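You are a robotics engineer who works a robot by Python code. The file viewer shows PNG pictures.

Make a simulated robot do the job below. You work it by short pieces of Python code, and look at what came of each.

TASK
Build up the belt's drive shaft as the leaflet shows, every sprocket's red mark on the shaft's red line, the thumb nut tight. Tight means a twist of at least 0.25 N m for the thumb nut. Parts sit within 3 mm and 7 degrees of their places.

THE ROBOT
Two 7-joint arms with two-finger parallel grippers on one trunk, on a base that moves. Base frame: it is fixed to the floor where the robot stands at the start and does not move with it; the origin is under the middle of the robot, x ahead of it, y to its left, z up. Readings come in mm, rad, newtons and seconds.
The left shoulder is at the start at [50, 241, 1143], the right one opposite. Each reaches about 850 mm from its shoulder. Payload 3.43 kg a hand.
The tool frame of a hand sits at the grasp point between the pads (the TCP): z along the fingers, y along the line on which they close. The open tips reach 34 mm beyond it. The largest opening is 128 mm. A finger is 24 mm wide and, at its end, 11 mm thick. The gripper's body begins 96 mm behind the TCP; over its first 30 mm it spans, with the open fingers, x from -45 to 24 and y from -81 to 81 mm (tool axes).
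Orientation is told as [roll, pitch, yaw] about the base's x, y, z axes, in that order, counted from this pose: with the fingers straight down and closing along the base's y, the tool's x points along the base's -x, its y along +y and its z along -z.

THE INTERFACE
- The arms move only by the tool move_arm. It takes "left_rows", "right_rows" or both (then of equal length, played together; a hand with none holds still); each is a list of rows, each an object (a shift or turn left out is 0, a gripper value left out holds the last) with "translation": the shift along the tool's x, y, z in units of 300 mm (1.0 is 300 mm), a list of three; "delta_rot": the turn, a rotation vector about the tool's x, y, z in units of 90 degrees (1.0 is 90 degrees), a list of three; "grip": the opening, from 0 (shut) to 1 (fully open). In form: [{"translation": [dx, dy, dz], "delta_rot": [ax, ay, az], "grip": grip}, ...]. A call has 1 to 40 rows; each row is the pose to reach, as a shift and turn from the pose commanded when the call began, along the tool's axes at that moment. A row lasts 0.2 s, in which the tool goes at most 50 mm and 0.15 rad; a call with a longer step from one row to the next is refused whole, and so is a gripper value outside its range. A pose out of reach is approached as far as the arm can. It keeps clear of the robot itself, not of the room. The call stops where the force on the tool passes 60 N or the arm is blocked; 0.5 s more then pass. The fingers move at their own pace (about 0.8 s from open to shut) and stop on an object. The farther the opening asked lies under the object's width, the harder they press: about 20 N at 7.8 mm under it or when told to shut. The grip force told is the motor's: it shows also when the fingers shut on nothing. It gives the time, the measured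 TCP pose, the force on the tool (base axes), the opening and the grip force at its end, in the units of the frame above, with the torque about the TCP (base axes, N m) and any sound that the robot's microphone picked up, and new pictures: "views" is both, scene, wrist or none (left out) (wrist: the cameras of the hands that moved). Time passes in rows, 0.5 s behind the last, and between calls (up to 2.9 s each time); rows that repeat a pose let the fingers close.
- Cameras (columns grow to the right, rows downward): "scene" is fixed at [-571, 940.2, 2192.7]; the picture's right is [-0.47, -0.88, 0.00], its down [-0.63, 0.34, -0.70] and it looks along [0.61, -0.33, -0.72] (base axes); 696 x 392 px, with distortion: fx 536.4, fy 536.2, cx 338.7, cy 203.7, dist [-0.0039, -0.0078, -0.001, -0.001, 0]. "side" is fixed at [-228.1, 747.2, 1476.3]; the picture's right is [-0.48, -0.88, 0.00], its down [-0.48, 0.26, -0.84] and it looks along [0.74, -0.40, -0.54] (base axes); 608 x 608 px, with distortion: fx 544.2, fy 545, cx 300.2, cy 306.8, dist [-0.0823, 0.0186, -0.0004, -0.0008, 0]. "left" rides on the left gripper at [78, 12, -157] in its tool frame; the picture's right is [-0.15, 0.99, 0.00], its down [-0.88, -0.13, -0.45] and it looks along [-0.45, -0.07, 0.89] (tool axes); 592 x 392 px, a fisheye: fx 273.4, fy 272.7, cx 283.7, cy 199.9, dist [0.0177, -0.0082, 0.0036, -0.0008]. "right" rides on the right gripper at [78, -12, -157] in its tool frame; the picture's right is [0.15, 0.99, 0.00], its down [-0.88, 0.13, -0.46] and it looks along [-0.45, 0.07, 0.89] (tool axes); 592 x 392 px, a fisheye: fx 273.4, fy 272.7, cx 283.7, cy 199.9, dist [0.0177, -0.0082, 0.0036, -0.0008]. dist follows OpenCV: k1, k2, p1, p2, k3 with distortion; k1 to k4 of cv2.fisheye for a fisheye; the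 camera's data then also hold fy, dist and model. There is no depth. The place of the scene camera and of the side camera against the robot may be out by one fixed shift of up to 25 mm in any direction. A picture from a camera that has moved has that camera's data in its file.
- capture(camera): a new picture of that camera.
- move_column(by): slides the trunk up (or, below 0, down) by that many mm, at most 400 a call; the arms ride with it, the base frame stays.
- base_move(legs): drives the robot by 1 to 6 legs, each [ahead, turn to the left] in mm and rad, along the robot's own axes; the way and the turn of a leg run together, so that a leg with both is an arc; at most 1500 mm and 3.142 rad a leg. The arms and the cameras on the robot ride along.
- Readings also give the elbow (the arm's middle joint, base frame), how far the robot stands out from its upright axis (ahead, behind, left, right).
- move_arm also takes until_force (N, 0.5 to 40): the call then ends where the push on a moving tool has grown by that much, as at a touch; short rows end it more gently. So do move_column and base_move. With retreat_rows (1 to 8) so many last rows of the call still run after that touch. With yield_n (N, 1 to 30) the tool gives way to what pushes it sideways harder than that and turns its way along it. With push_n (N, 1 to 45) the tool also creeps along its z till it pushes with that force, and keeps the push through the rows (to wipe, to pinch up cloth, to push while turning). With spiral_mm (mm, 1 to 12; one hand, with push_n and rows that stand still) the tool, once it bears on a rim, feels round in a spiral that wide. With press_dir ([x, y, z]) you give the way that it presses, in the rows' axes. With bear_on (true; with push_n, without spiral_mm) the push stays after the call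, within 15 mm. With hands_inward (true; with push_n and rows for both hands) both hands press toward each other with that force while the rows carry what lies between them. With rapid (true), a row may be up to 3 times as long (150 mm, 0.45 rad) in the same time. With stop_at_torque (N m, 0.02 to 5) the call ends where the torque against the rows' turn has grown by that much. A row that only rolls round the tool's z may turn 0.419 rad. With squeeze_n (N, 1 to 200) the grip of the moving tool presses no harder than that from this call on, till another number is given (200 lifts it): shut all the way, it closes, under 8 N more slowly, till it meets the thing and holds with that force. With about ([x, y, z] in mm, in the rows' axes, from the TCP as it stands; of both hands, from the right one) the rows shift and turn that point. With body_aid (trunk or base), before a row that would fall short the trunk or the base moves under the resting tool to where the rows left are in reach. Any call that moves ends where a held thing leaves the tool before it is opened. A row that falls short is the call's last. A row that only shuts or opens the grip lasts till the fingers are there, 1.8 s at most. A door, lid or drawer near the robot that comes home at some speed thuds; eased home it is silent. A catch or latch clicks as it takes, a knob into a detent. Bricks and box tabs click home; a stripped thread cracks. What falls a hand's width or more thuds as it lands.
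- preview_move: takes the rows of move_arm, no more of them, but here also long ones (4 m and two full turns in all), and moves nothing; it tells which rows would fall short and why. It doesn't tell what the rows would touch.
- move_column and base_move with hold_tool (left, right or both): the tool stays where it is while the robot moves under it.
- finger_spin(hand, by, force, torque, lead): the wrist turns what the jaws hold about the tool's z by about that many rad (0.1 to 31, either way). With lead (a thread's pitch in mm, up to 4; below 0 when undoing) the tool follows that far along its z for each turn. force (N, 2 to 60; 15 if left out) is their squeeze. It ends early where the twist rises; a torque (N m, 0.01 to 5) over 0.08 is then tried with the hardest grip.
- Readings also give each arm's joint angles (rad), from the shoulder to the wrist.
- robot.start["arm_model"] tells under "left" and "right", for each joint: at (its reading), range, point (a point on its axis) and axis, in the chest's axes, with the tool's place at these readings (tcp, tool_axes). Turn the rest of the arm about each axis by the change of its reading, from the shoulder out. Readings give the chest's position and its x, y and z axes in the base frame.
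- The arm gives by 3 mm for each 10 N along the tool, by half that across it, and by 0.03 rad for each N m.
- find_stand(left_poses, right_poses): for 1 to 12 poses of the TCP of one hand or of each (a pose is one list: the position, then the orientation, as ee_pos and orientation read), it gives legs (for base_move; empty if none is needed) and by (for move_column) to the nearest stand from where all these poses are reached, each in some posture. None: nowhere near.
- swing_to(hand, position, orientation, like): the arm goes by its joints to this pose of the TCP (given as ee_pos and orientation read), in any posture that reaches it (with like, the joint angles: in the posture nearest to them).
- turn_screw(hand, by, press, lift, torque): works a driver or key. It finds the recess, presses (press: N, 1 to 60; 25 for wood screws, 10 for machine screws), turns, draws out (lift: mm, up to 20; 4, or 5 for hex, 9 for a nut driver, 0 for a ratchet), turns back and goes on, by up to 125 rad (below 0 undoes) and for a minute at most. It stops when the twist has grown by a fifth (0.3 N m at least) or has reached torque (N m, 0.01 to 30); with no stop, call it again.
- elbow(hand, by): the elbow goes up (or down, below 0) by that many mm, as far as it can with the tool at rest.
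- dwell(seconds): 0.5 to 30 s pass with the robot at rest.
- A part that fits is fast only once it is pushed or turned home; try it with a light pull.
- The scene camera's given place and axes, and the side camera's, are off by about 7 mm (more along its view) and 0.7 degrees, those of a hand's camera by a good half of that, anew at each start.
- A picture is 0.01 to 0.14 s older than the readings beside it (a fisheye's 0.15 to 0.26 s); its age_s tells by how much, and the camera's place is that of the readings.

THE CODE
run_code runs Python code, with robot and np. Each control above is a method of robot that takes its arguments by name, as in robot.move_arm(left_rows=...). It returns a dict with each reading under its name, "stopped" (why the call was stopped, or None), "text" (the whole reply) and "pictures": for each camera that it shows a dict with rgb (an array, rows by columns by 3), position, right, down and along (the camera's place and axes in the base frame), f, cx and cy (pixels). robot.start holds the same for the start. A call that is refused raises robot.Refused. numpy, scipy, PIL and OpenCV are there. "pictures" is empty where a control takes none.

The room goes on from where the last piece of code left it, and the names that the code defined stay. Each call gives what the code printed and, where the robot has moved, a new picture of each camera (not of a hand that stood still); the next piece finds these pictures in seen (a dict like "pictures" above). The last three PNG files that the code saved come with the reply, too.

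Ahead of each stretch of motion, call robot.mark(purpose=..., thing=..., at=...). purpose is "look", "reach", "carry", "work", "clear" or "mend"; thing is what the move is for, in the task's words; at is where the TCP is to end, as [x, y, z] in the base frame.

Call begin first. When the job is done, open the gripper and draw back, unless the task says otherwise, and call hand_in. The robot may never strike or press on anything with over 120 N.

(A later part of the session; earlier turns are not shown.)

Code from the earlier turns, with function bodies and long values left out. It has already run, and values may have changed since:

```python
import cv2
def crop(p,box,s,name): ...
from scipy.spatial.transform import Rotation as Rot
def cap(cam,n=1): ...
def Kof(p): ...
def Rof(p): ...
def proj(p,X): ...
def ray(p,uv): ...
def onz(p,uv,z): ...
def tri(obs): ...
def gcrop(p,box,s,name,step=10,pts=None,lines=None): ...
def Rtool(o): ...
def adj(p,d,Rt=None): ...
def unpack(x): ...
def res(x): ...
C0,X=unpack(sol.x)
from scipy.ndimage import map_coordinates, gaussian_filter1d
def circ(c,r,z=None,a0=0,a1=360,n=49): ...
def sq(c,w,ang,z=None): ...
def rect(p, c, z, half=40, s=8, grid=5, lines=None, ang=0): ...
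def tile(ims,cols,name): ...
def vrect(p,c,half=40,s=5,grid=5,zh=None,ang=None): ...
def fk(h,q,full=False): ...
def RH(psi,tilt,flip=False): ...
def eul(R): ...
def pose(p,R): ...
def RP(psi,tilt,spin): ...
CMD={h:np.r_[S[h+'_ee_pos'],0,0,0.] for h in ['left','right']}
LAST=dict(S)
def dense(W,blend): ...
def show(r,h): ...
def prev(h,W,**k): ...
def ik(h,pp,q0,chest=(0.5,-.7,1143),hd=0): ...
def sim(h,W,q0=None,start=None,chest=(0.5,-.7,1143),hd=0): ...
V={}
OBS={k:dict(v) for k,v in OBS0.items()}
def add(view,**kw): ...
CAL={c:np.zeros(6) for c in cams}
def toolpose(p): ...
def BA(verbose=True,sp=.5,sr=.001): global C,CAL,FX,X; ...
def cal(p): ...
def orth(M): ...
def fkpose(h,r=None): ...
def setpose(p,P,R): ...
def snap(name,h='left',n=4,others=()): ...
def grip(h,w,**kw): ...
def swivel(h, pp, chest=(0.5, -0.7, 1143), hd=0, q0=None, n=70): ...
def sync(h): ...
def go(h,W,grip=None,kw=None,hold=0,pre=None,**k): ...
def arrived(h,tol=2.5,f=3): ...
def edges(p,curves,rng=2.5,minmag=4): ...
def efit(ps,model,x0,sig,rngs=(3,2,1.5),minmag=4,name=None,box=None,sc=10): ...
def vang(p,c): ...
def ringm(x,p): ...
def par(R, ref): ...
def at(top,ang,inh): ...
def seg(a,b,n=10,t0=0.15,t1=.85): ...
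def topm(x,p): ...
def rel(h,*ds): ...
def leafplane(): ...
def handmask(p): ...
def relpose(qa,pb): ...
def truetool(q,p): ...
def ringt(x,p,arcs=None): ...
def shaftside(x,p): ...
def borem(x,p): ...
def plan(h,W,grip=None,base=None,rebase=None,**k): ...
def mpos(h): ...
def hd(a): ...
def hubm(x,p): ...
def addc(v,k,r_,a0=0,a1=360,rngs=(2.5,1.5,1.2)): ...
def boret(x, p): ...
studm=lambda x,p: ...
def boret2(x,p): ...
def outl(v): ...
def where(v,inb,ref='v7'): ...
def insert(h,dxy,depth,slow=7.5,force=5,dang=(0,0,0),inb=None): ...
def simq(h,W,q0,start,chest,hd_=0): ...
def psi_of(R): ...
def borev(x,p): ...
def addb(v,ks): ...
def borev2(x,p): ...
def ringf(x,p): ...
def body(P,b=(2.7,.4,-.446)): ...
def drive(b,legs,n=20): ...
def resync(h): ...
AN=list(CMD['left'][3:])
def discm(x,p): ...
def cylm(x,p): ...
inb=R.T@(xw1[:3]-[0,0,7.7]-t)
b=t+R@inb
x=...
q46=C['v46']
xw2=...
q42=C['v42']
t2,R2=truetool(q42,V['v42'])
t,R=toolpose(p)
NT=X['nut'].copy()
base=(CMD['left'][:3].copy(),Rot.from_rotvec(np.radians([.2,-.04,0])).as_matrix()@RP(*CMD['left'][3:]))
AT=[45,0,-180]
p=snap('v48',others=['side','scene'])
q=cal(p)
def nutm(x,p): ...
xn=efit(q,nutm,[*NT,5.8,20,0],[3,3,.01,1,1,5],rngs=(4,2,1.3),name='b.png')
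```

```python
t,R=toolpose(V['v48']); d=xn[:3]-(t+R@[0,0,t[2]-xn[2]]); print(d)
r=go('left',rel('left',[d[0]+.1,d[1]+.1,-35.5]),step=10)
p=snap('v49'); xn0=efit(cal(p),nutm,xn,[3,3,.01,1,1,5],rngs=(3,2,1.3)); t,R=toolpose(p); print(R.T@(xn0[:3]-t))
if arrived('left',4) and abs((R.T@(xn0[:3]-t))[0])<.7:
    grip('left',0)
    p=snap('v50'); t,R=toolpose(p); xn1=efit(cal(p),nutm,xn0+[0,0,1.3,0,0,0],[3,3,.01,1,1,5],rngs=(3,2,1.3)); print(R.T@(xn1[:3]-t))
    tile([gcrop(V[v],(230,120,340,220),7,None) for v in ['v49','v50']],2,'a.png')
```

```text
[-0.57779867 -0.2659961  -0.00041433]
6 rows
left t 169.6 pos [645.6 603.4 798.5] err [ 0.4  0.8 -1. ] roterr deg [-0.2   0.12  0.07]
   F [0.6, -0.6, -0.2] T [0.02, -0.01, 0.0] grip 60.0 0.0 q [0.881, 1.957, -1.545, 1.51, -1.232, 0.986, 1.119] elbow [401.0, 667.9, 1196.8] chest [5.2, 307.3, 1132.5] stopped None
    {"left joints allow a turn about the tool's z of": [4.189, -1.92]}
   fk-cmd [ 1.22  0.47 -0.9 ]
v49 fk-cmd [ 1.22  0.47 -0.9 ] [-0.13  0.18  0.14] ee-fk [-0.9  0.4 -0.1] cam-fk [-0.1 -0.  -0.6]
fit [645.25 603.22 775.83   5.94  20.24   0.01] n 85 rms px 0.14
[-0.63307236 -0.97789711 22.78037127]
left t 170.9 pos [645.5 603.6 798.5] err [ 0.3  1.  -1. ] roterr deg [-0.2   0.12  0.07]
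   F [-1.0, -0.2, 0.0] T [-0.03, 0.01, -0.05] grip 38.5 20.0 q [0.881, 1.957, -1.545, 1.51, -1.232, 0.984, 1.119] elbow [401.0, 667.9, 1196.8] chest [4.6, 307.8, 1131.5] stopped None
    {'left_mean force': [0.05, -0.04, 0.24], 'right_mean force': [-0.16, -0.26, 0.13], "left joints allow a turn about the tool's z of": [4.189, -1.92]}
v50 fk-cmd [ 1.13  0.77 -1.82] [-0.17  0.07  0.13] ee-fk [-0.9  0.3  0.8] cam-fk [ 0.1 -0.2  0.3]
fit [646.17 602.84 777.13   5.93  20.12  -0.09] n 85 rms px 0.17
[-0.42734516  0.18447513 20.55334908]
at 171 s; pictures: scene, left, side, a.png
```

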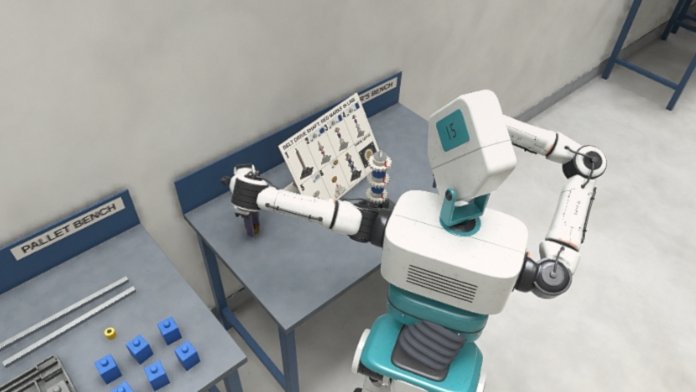

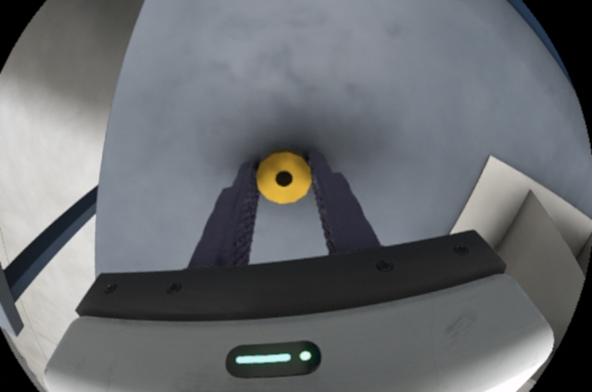

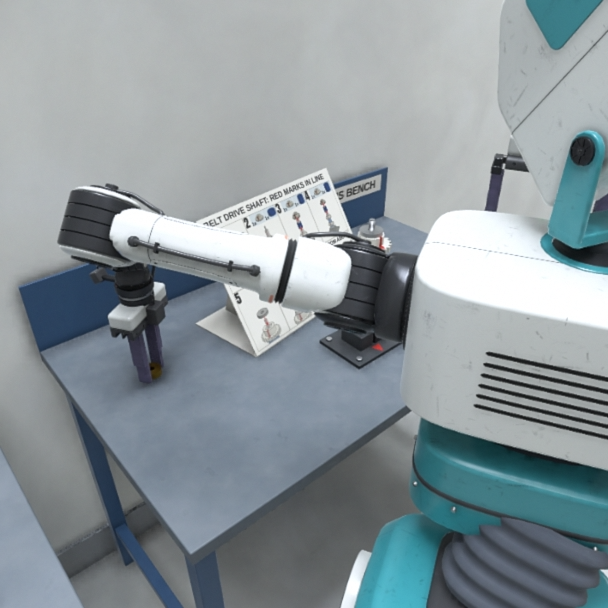

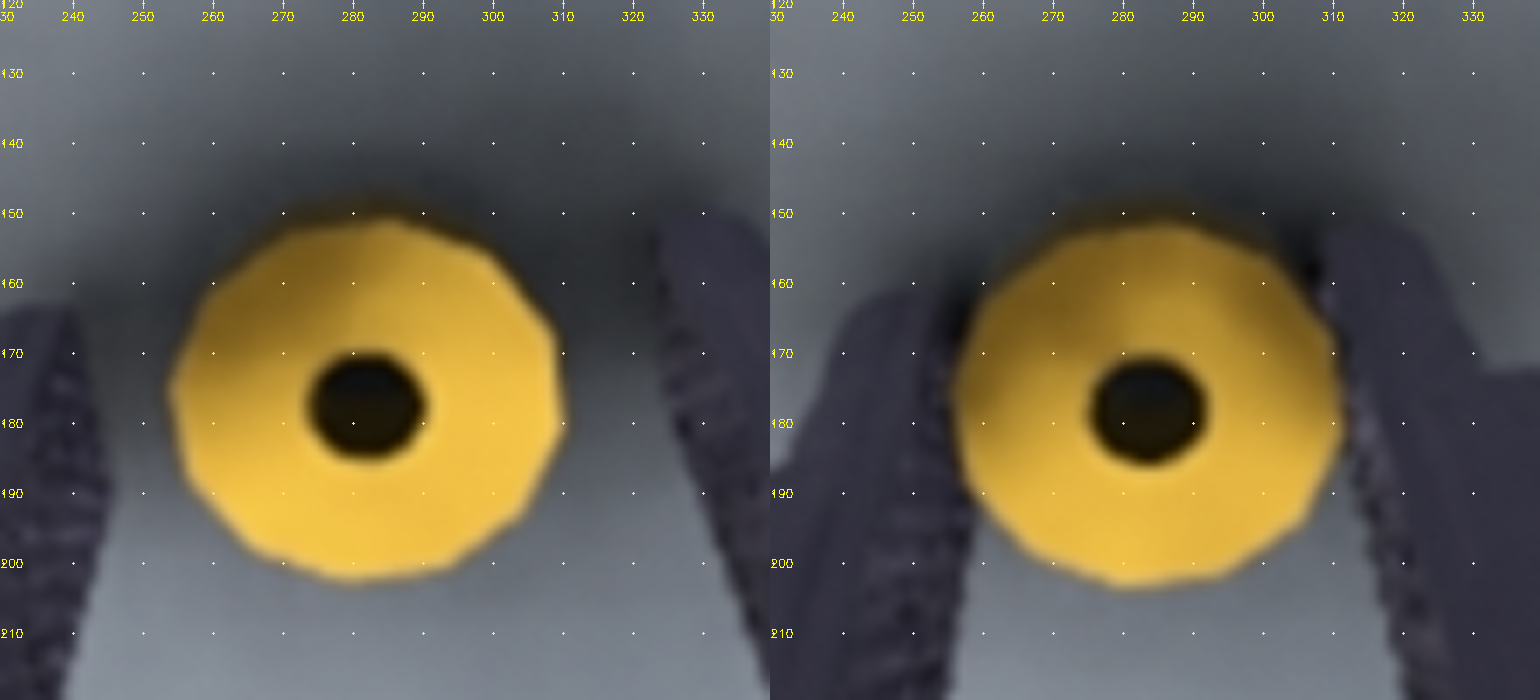

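```python
t,R=toolpose(V['v50']); xn1=efit(cal(V['v50']),nutm,[*(t-[0,0,21.6]),5.93,20.24,0],[3,3,.01,1,1,5],rngs=(3,2,1.3)); inb=R.T@(xn1[:3]-t)+[0,0,16]; print(inb)
AN=[72,0,-180]
robot.mark(purpose='carry',thing='thumb nut',at=[534,169,1083])
r=go('left',[[NT[0],NT[1],880,*AT],[575,525,965,50,0,-180],[540,290,1115,68,0,-180],at([533.3,169.2,1076],AN,inb),at([533.3,169.2,1052],AN,inb)],blend=[30,90,60,14],step=38,hold=1)
p=snap('v51',others=['side']); q=cal(p); t,R=toolpose(p); b=t+R@inb; print(b)
addb('v51',['b1','b3','b4'])
q2,b2=where('v51',inb,'v33'); print('stud in v33',onz(C['v33'],OBS['stud']['v33'],X['stud'][2]),X['stud'])
tile([gcrop(p,(240,110,330,210),9,None,0,lines=[proj(q2,circ(b2,22.7,1024.5)),proj(q2,circ(b2,5.05,1046.4))]),gcrop(V['v51_side'],(340,190,400,245),12,None,0)],2,'a.png')
```

```text
fit [645.83 602.57 776.08   5.96  20.24  -0.12] n 85 rms px 0.16
[-0.85827978  0.12688684 37.60271635]
20 rows
left t 175.1 pos [ 533.5  170.1 1088.8] err [ 0.1  0.  -0.8] roterr deg [-0.2  -0.06 -0.12]
   F [-1.0, 0.2, -1.0] T [-0.01, -0.02, 0.01] grip 38.5 20.0 q [-0.436, 2.419, 0.545, 1.648, -0.827, 1.464, 2.587] elbow [451.7, 458.8, 1345.1] chest [4.8, 307.9, 1131.6] stopped None
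    {"left joints allow a turn about the tool's z of": [5.76, -0.524]}
   fk-cmd [-0.32  0.16 -1.72]
v51 fk-cmd [-0.32  0.16 -1.72] [-0.22 -0.08 -0.31] ee-fk [ 0.4 -0.1  0.9] cam-fk [-0.5  0.9 -0.7]
[ 533.02416916  169.21479637 1050.27880767]
b1 239.26 102.8 [239.38 103.14]
b3 280.68 69.74 [280.5   69.74]
b4 322.3 125.21 [323.4  124.04]
141 med 0.05856077429470474 sd [0.1603 0.1649 0.1033 0.0003 0.0004 0.0004]
v51 bottom [ 532.96  168.42 1052.86] rot [-0.08 -0.11 -0.16]
stud in v33 [[ 533.75430704  169.73482225 1046.40056636]] [ 533.71385366  169.60191215 1046.40056636]
at 175 s; pictures: scene, left, side, a.png
```

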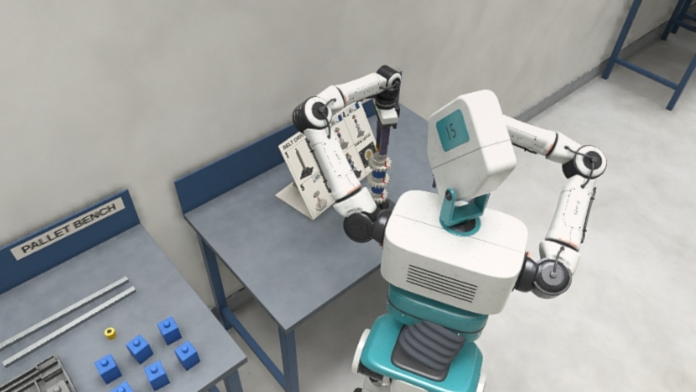

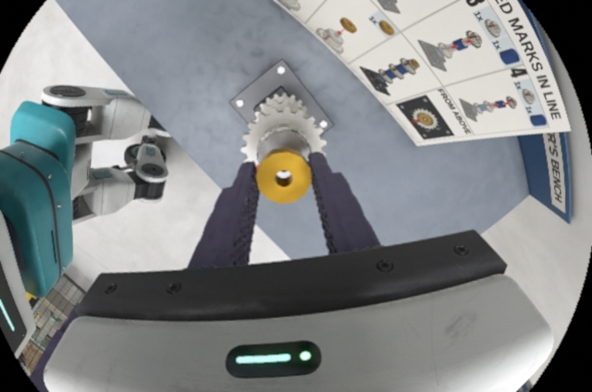

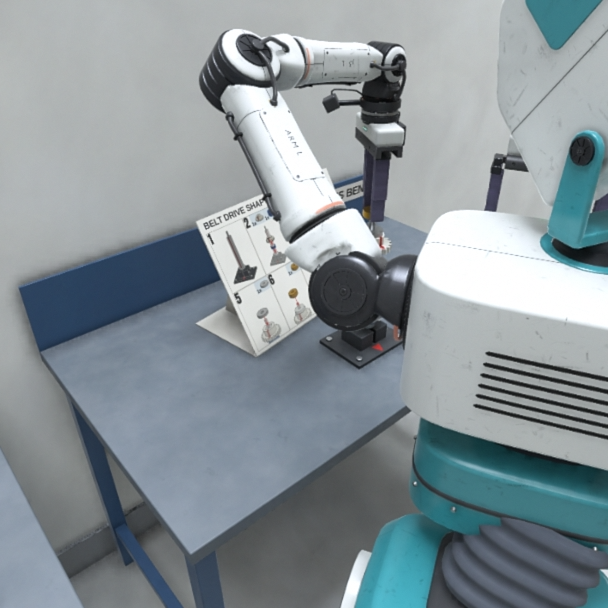

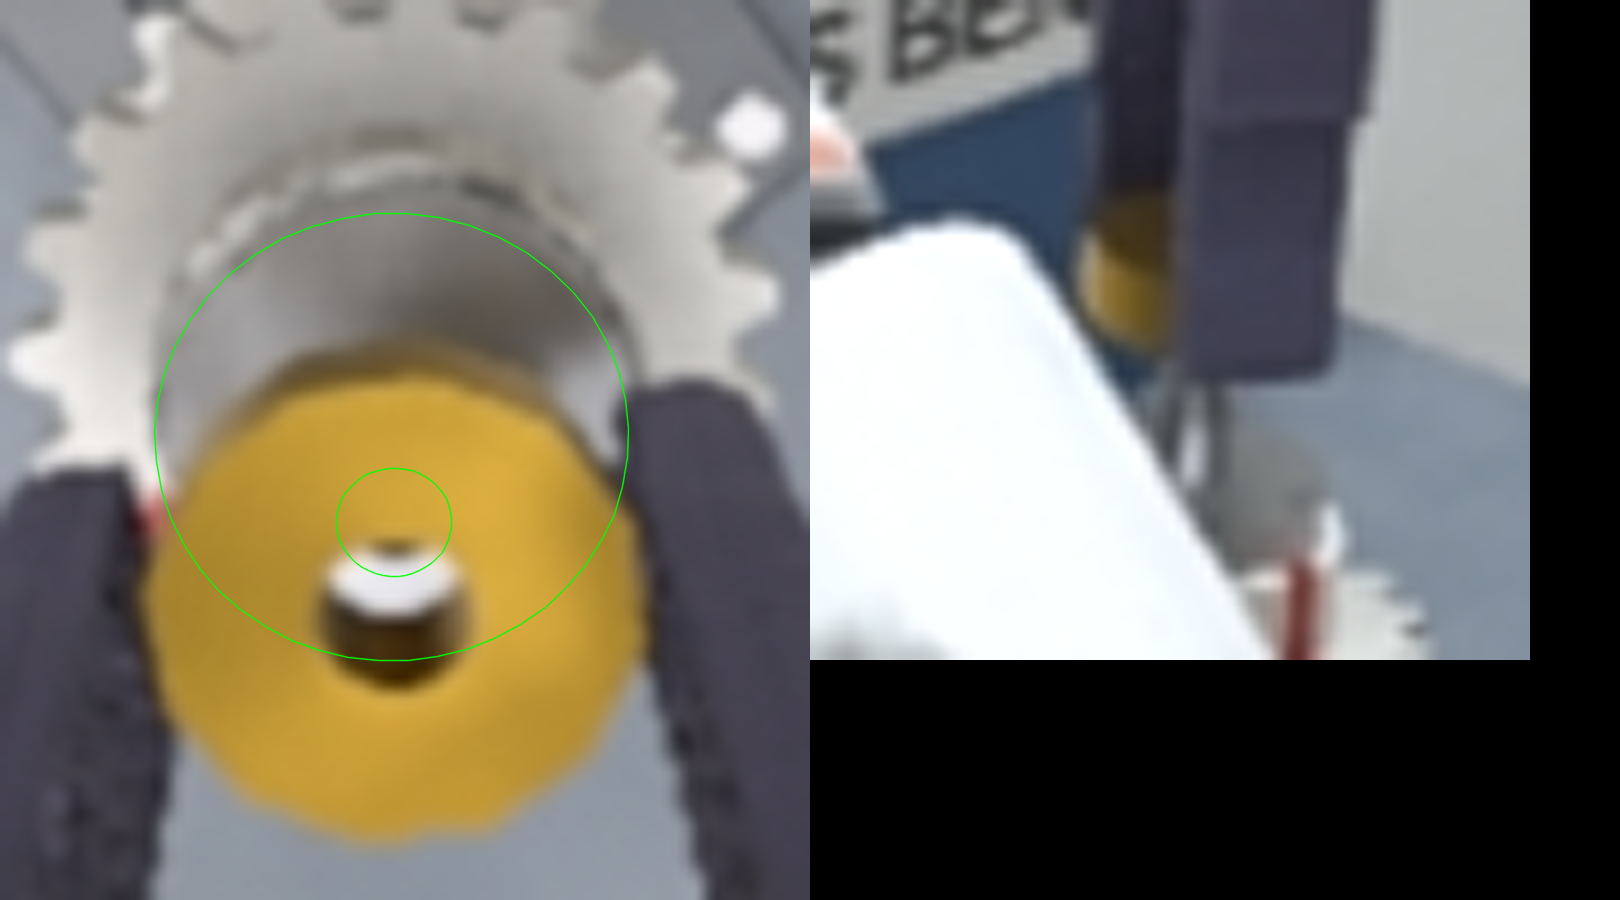

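```python
del OBS['b4']['v51']
r=insert('left',[.8,1.25],11,slow=11,force=3)
p=snap('v52',others=['side']); t,R=toolpose(p); print(t+R@inb)
q2,b2=where('v52',inb,'v33')
tile([gcrop(p,(240,110,330,210),9,None,0,lines=[proj(q2,circ(b2,22.7,1024.5)),proj(q2,circ(b2,5.05,1046.4))]),gcrop(V['v52_side'],(340,190,400,245),12,None,0)],2,'a.png')
# thread pitch from an earlier close picture
qq=relpose(C['v7'],V['v22'])
a=np.radians(vang(qq,X['stud'])+180); zz=np.arange(1018,1042,.05)
g=cv2.cvtColor(V['v22']['rgb'],cv2.COLOR_RGB2GRAY).astype(float)
for da in (-.5,-.25,0,.25,.5):
    uv=proj(qq,np.c_[np.full(len(zz),X['stud'][0]+6*np.cos(a+da)),np.full(len(zz),X['stud'][1]+6*np.sin(a+da)),zz]); s=map_coordinates(g,[uv[:,1],uv[:,0]],order=3,mode='nearest'); s=s-gaussian_filter1d(s,25)
    ps=np.arange(1,3.5,.01); A=[abs((s*np.exp(2j*np.pi*zz/pp)).sum()) for pp in ps]; print(ps[np.argmax(A)].round(2),end=' ')
```

```text
9 rows; went 10.7
left t 177.4 pos [ 534.3  171.2 1078. ] err [ 0.1 -0.1 -0.6] roterr deg [-0.18 -0.18 -0.23]
   F [-0.4, -0.4, -1.1] T [-0.01, -0.01, 0.01] grip 38.5 19.9 q [-0.442, 2.41, 0.531, 1.67, -0.84, 1.438, 2.592] elbow [450.1, 456.7, 1340.8] chest [4.7, 307.8, 1131.6] stopped None
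    {"left joints allow a turn about the tool's z of": [5.76, -0.524]}
v52 fk-cmd [-0.13  0.35 -1.45] [-0.15 -0.12 -0.28] ee-fk [ 0.2 -0.5  0.8] cam-fk [-0.5 -0.3 -0.4]
[ 534.04272743  170.70085355 1039.55662617]
141 med 0.030420587463567017 sd [0.1359 0.1338 0.0899 0.0003 0.0003 0.0003]
v52 bottom [ 533.76  169.79 1040.56] rot [-0.2  -0.16 -0.23]
204 med 0.19539584021740097 sd [0.3688 0.3546 0.2689 0.0008 0.001  0.001 ]
1.76 1.78 1.75 1.78 1.77
at 177 s; pictures: scene, left, side, a.png
```

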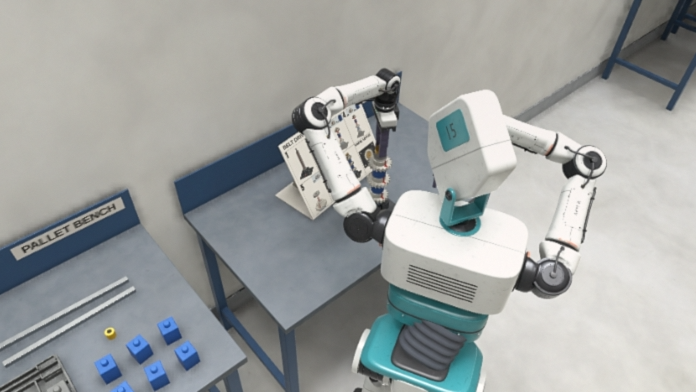

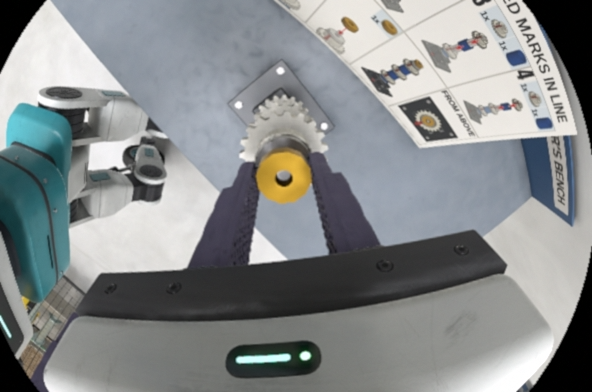

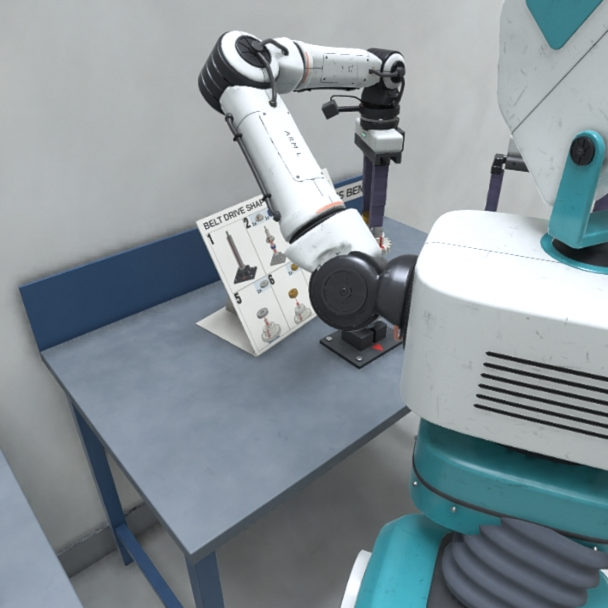

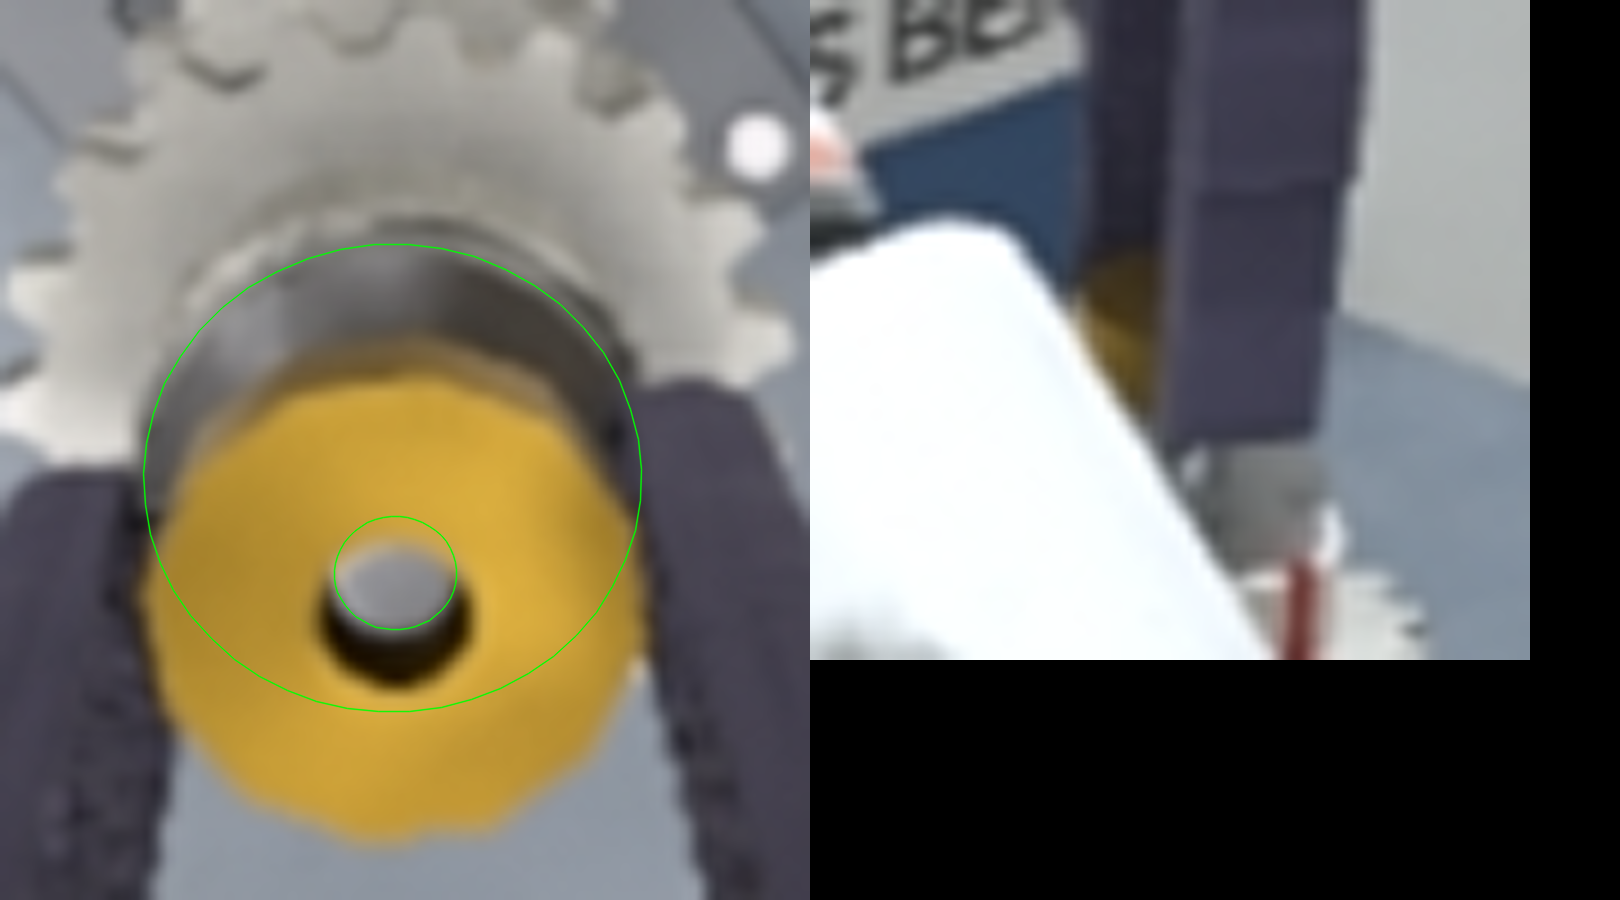

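```python
c0=CMD['left'].copy(); z0=fkpose('left')[0][2]
r=go('left',rel('left',[0,0,-16]),step=1.0,kw=dict(until_force=3))
p=snap('v53',others=['side']); t,R=toolpose(p); print(t+R@inb)
q2,b3=where('v53',inb,'v33')
if r['stopped']: CMD['left'][2]=c0[2]+b3[2]-b2[2]
print(r['text'][-400:])
tile([gcrop(p,(240,110,330,210),9,None,0,lines=[proj(q2,circ(b3,22.7,1024.5)),proj(q2,circ(b3,5.05,1046.4))]),gcrop(V['v53_side'],(340,190,400,245),12,None,0)],2,'a.png')
```

```text
18 rows
left t 180.0 pos [ 533.5  170.6 1070.9] err [-0.7 -0.7  8.3] roterr deg [-0.23 -0.16 -0.23]
   F [0.2, -0.9, 0.6] T [-0.04, 0.01, 0.02] grip 38.5 19.9 q [-0.447, 2.407, 0.524, 1.682, -0.846, 1.419, 2.595] elbow [453.2, 457.6, 1337.3] chest [4.6, 307.8, 1131.6] stopped stopped in row 10 (left hand): the force on the tool changed by as much as was asked; the commanded pose now lies on the row's line, as far along as the tool got
    {"left joints allow a turn about the tool's z of": [5.76, -0.524], 'stopped in row 10 (left hand)': "the force on the tool changed by as much as was asked; the commanded pose now lies on the row's line, as far along as the tool got"}
   fk-cmd [-0.06 -0.14  8.38]
v53 fk-cmd [-0.06 -0.14  8.38] [-0.3  -0.16 -0.31] ee-fk [-0.7 -0.6 -0.1] cam-fk [ 0.9  0.3 -0.9]
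[ 534.14039979  170.1172923  1033.38573863]
141 med 0.022899555937989646 sd [0.1288 0.1265 0.0859 0.0003 0.0003 0.0003]
v53 bottom [ 533.67  169.4  1033.9 ] rot [-0.25 -0.15 -0.23]
nk travel left (down, up): [-303.0, 98.0]
robot x, y, heading: [4.5, 310.1, -0.881]
stands out: [510.0, 280.0, 515.0, 307.0]
chest position: [4.6, 307.8, 1131.6]
chest axes: [[0.6379, -0.7701, 0.0], [0.7701, 0.6379, 0.0], [0.0, 0.0, 1.0]]
stopped in row 10 (left hand): the force on the tool changed by as much as was asked; the commanded pose now lies on the row's line, as far along as the tool got
at 180 s; pictures: scene, left, side, a.png
```

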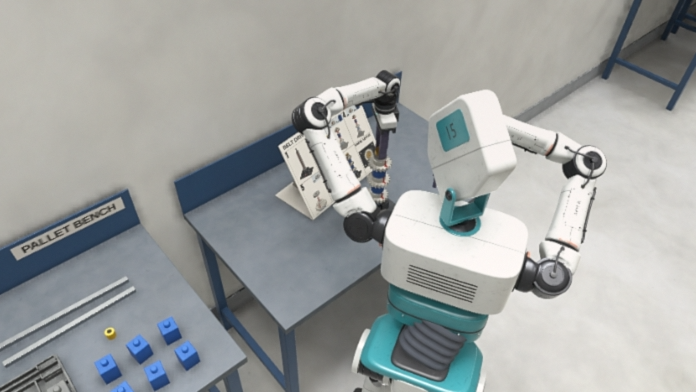

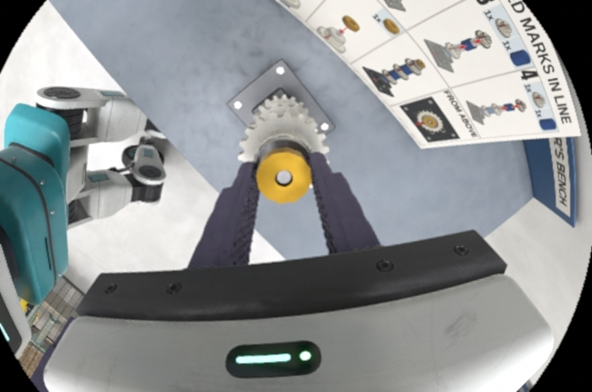

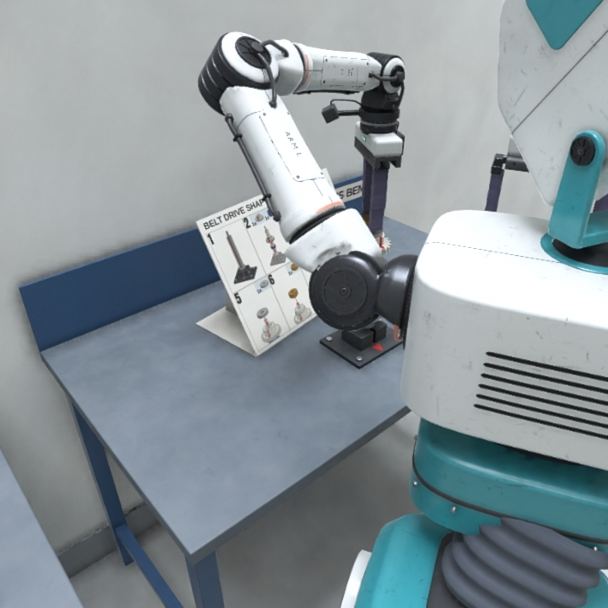

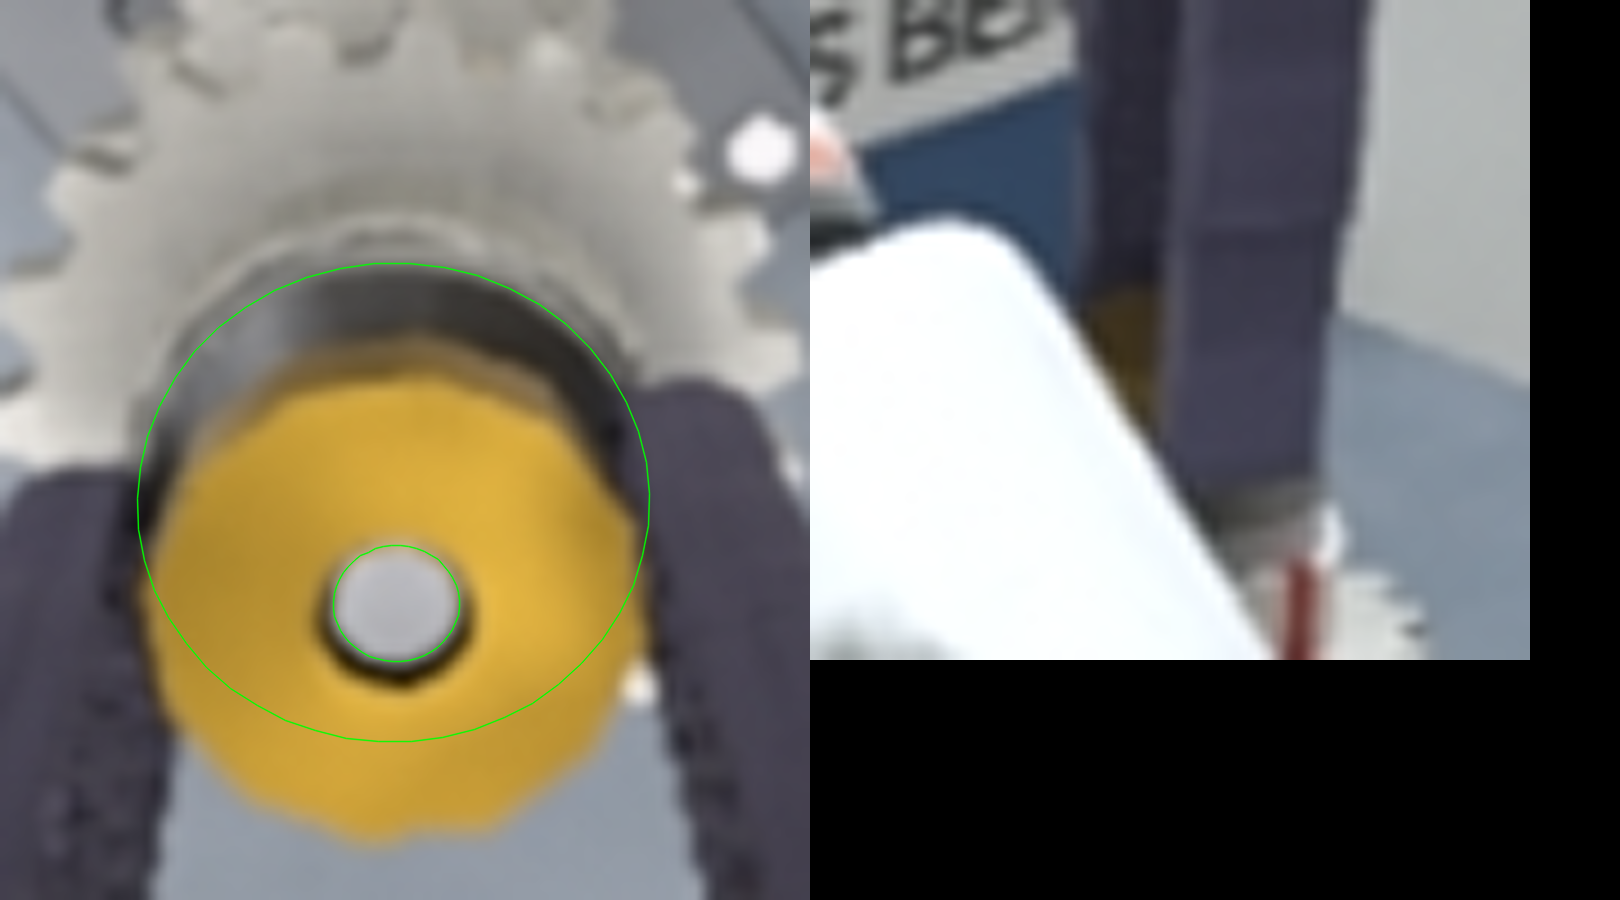

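```python
robot.mark(purpose='work',thing='thumb nut',at=[534,170,1062])
r=robot.finger_spin(hand='left',by=12.5,lead=1.75,torque=0.4,force=15); LAST.update(r)
resync('left'); show(r,'left')
p=snap('v54',others=['side']); q=cal(p); t,R=toolpose(p); print(t)
tile([gcrop(p,(230,110,340,220),7,None,0),gcrop(V['v54_side'],(340,190,400,245),12,None,0)],2,'a.png')
```

```text
[ 533.89799409  169.68183318 1067.27002647 -104.33838858    0.         -180.        ]
left t 205.8 pos [ 534.   169.7 1067.6] err [0.1 0.  0.3] roterr deg [-0.33 -0.15  0.03]
   F [-0.7, 0.3, -1.2] T [0.01, 0.0, -0.01] grip 58.5 0.1 q [-0.422, 2.45, 0.456, 1.688, -0.798, 1.37, -0.51] elbow [442.6, 453.6, 1346.4] chest [4.6, 307.8, 1131.6] stopped None
    {'left_mean force': [-0.19, -0.16, 0.02], 'right_mean force': [-0.01, 0.08, -0.09], 'fingers rolled': 12.497, 'strokes': 5}
v54 fk-cmd [-0.1   0.58 -0.33] [-0.38 -0.08 -0.03] ee-fk [ 0.2 -0.6  0.7] cam-fk [ 0.2 -0.2  0.2]
[ 533.79598817  170.26366636 1066.94005294]
at 206 s; pictures: scene, left, side, a.png
```

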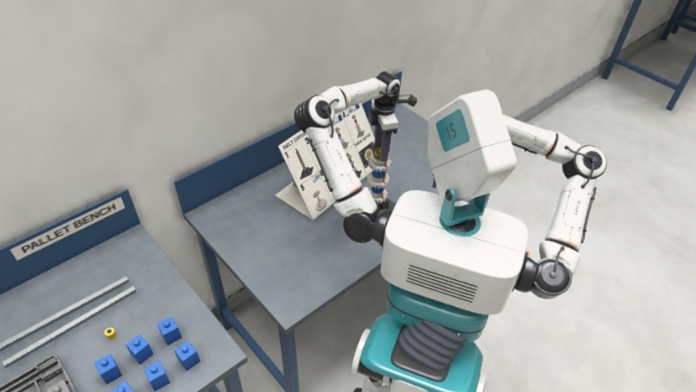

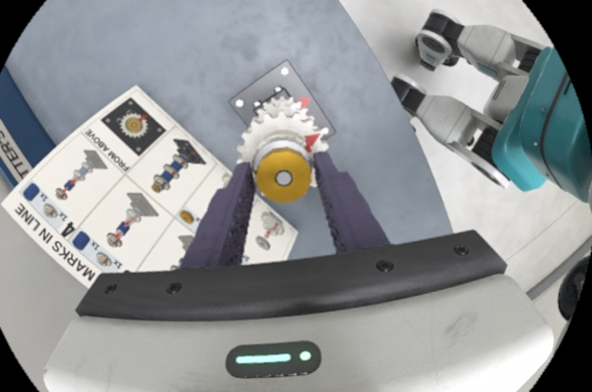

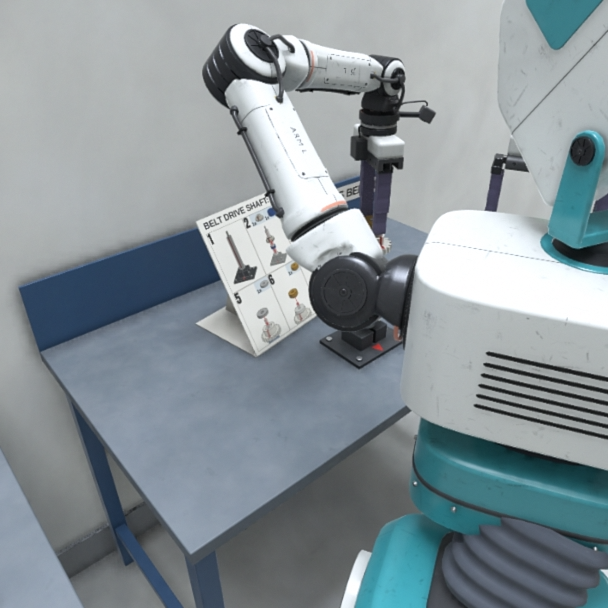

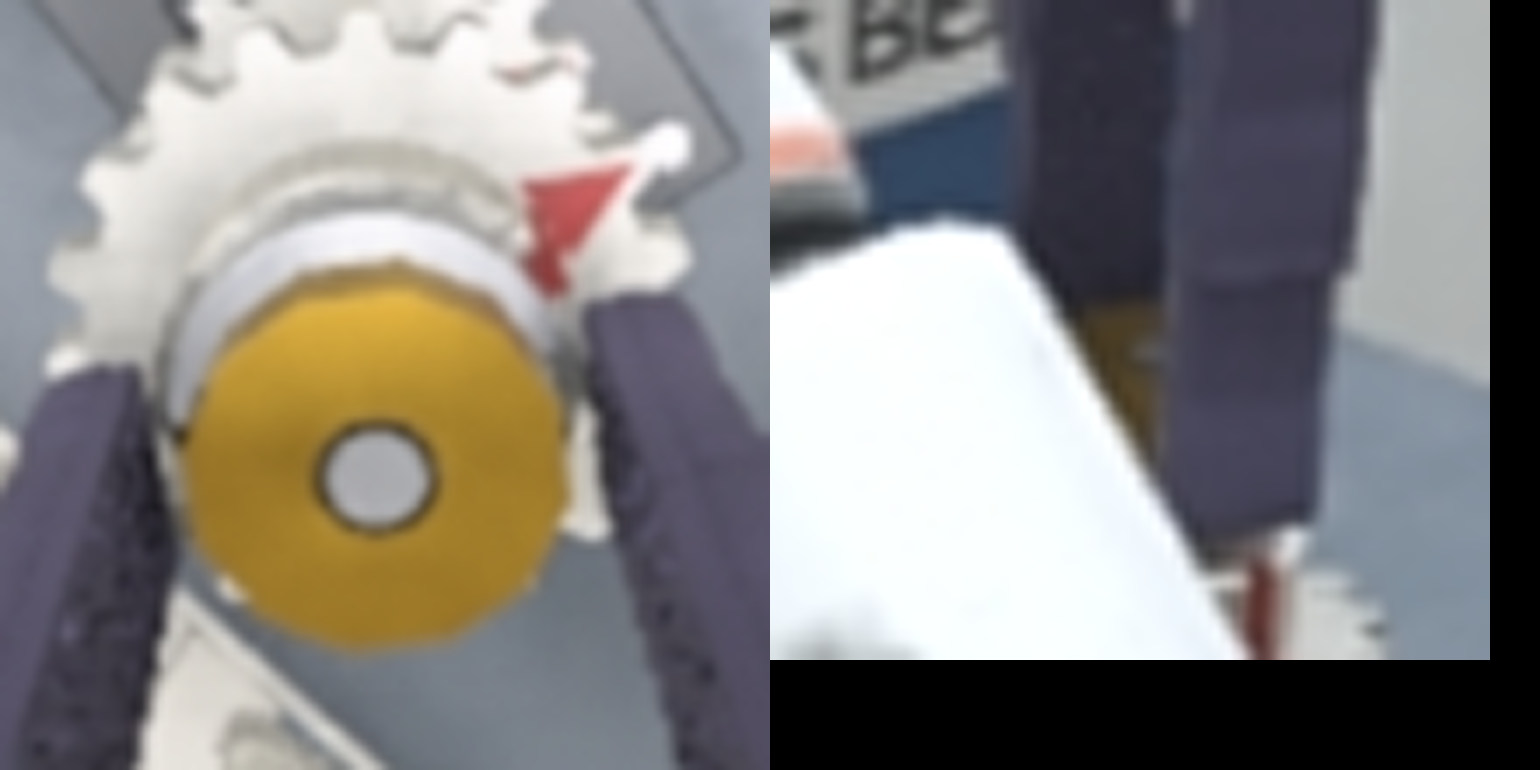

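```python
r=robot.finger_spin(hand='left',by=25,lead=1.75,torque=0.4,force=15); LAST.update(r)
resync('left'); show(r,'left'); print(r['text'][-500:])
p=snap('v55',others=['side']); q=cal(p); t,R=toolpose(p); print(t)
tile([gcrop(p,(230,110,340,220),7,None,0),gcrop(V['v55_side'],(340,195,400,250),12,None,0)],2,'a.png')
```

```text
[ 534.11819777  170.77370329 1063.3435545  -157.65073347    0.         -180.        ]
left t 244.2 pos [ 534.   170.9 1063.5] err [-0.1  0.1  0.2] roterr deg [-0.5  -0.14 -0.06]
   F [0.5, 0.0, -0.3] T [0.01, 0.0, 0.0] grip 58.5 0.1 q [-0.501, 2.347, 0.607, 1.696, -0.915, 1.449, -1.361] elbow [463.3, 461.1, 1321.0] chest [4.6, 307.8, 1131.6] stopped it turns too hard, or the strokes slip, at about 0.36 N m
    {'left_mean force': [0.14, -0.38, 0.54], 'right_mean force': [0.01, -0.05, -0.26], 'fingers rolled': 13.107, 'strokes': 7}
03]
right_grip_width: 127.9
right_finger_force: 0.0
right_joint angles: [2.073, 0.101, -1.314, 1.66, -1.03, 1.798, -1.454]
right_elbow: [16.1, -99.3, 1285.6]
trunk travel left (down, up): [-303.0, 98.0]
robot x, y, heading: [4.5, 310.1, -0.881]
stands out: [512.0, 280.0, 529.0, 307.0]
chest position: [4.6, 307.8, 1131.6]
chest axes: [[0.6379, -0.7701, 0.0], [0.7701, 0.6379, 0.0], [0.0, 0.0, 1.0]]
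fingers rolled: 13.107
strokes: 7
stopped: it turns too hard, or the strokes slip, at about 0.36 N m
v55 fk-cmd [ 0.12  0.47 -0.16] [-0.44 -0.02  0.06] ee-fk [-0.2 -0.3  0.3] cam-fk [-0.2 -0.3 -0.5]
[ 534.23639554  171.24740657 1063.187109  ]
at 244 s; pictures: scene, left, side, a.png
```

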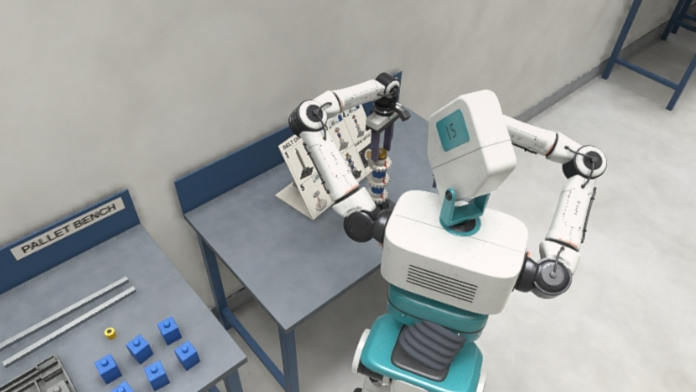

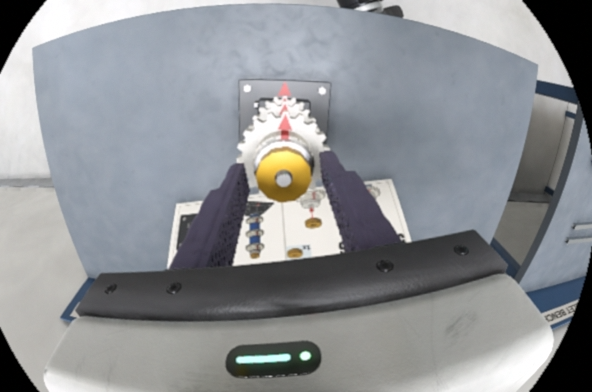

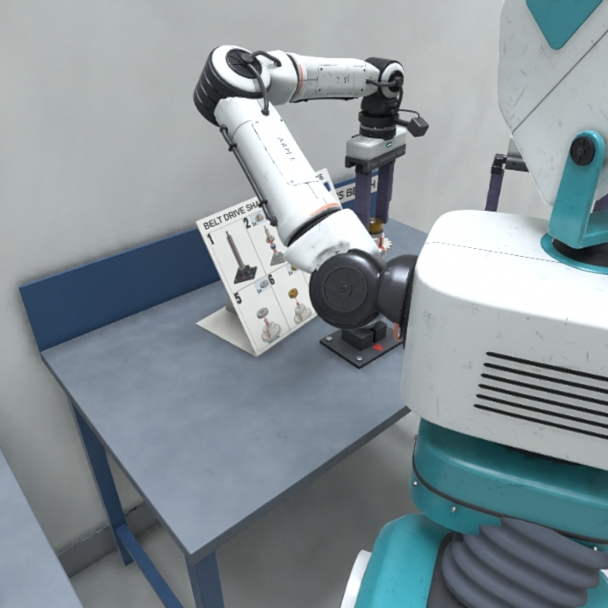

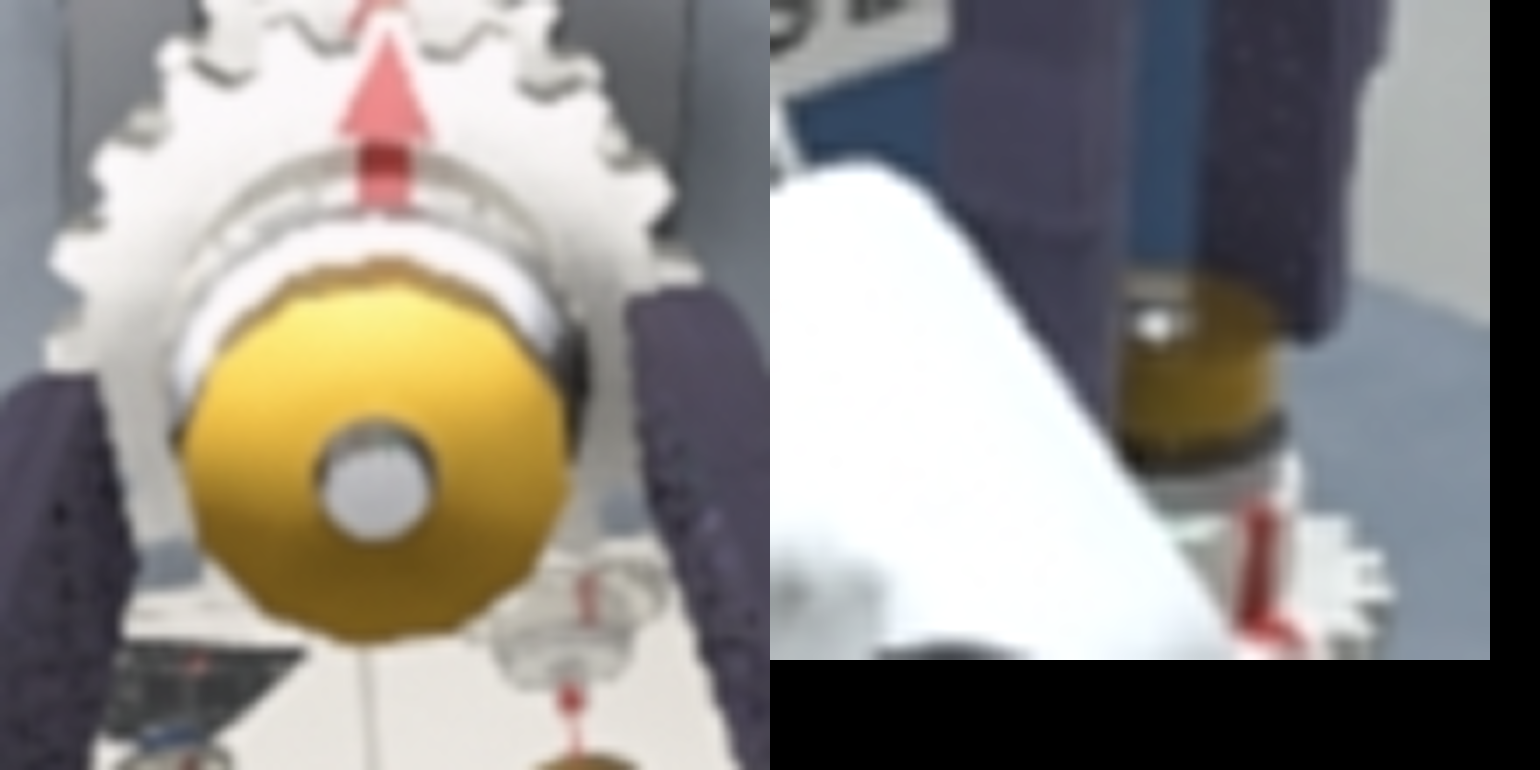

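```python
def prot(v,model,x0,sig,depth):
    q=cal(V[v]); t,R=toolpose(V[v]); x0=np.array(x0,float); x0[:3]=t+R@[-.5,0,depth]
    x=efit(q,model,x0,sig,rngs=(3,1.5,1.1))
    return q,x
def studover(q,c,guess):
    s=efit(q,studm,[c[0],c[1],c[2]+guess,5.05],[2,2,.01,.3],rngs=(1.5,1,.9),minmag=2); uv=proj(q,s[:3])[0]
    hs=np.arange(-10,40,.1); e=np.linalg.norm(proj(q,np.c_[np.full(len(hs),c[0]),np.full(len(hs),c[1]),c[2]+hs])-uv,axis=1); print('   stud stands over it by',hs[e.argmin()].round(1),e.min().round(2))
q,x=prot('v47',lambda x,p:[circ(x[:3],22.68,None,-25,75,25),circ(x[:3],22.68,None,160,250,25)],[0,0,0],[3,3,.01],28.3)
t,R=toolpose(V['v47']); print(R.T@(x-t)); studover(q,t+R@[-.7,.12,28.3],20.5)
for v,g in [('v53',-3.5),('v54',0),('v55',3.7)]:
    best=None
    q=cal(V[v]); t,R=toolpose(V[v])
    x=efit(q,lambda x,p:[circ(x[:3],19.85,None,n=73)],t+R@[-.5,0,21.8],[3,3,.01],rngs=(2,1.5,1.3)); print(R.T@(x-t)); studover(q,x,g)
q=cal(V['v43'])
tile([gcrop(V['v12'],(335,20,385,65),14,None,0),gcrop(V['v43'],(410,10,470,50),13,None,0),gcrop(V['v2'],(520,40,560,80),14,None,0),gcrop(V['v18'],(235,0,280,30),16,None,0)],2,'a.png')
```

```text
fit [ 535.58  169.72 1026.2 ] n 30 rms px 0.56
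[-0.39824696  0.7493471  28.29718108]
fit [ 534.58  170.02 1046.69    4.81] n 27 rms px 0.27
   stud stands over it by 21.6 0.0
fit [ 534.07  170.15 1049.19] n 46 rms px 0.45
[-0.91052891  0.11302167 21.80246521]
fit [ 533.86  169.82 1045.69    4.94] n 30 rms px 0.14
   stud stands over it by -2.6 0.07
fit [ 534.05  170.49 1045.14] n 41 rms px 0.51
[-0.41658772 -0.12595131 21.80055837]
fit [ 533.88  170.62 1045.14    4.95] n 30 rms px 0.09
   stud stands over it by 0.1 0.3
fit [ 534.1   171.16 1041.38] n 68 rms px 0.5
[ 0.09975561  0.12986293 21.80248007]
fit [ 534.8   171.34 1045.08    5.01] n 30 rms px 0.3
   stud stands over it by 5.4 0.02
at 244 s; pictures: a.png
```

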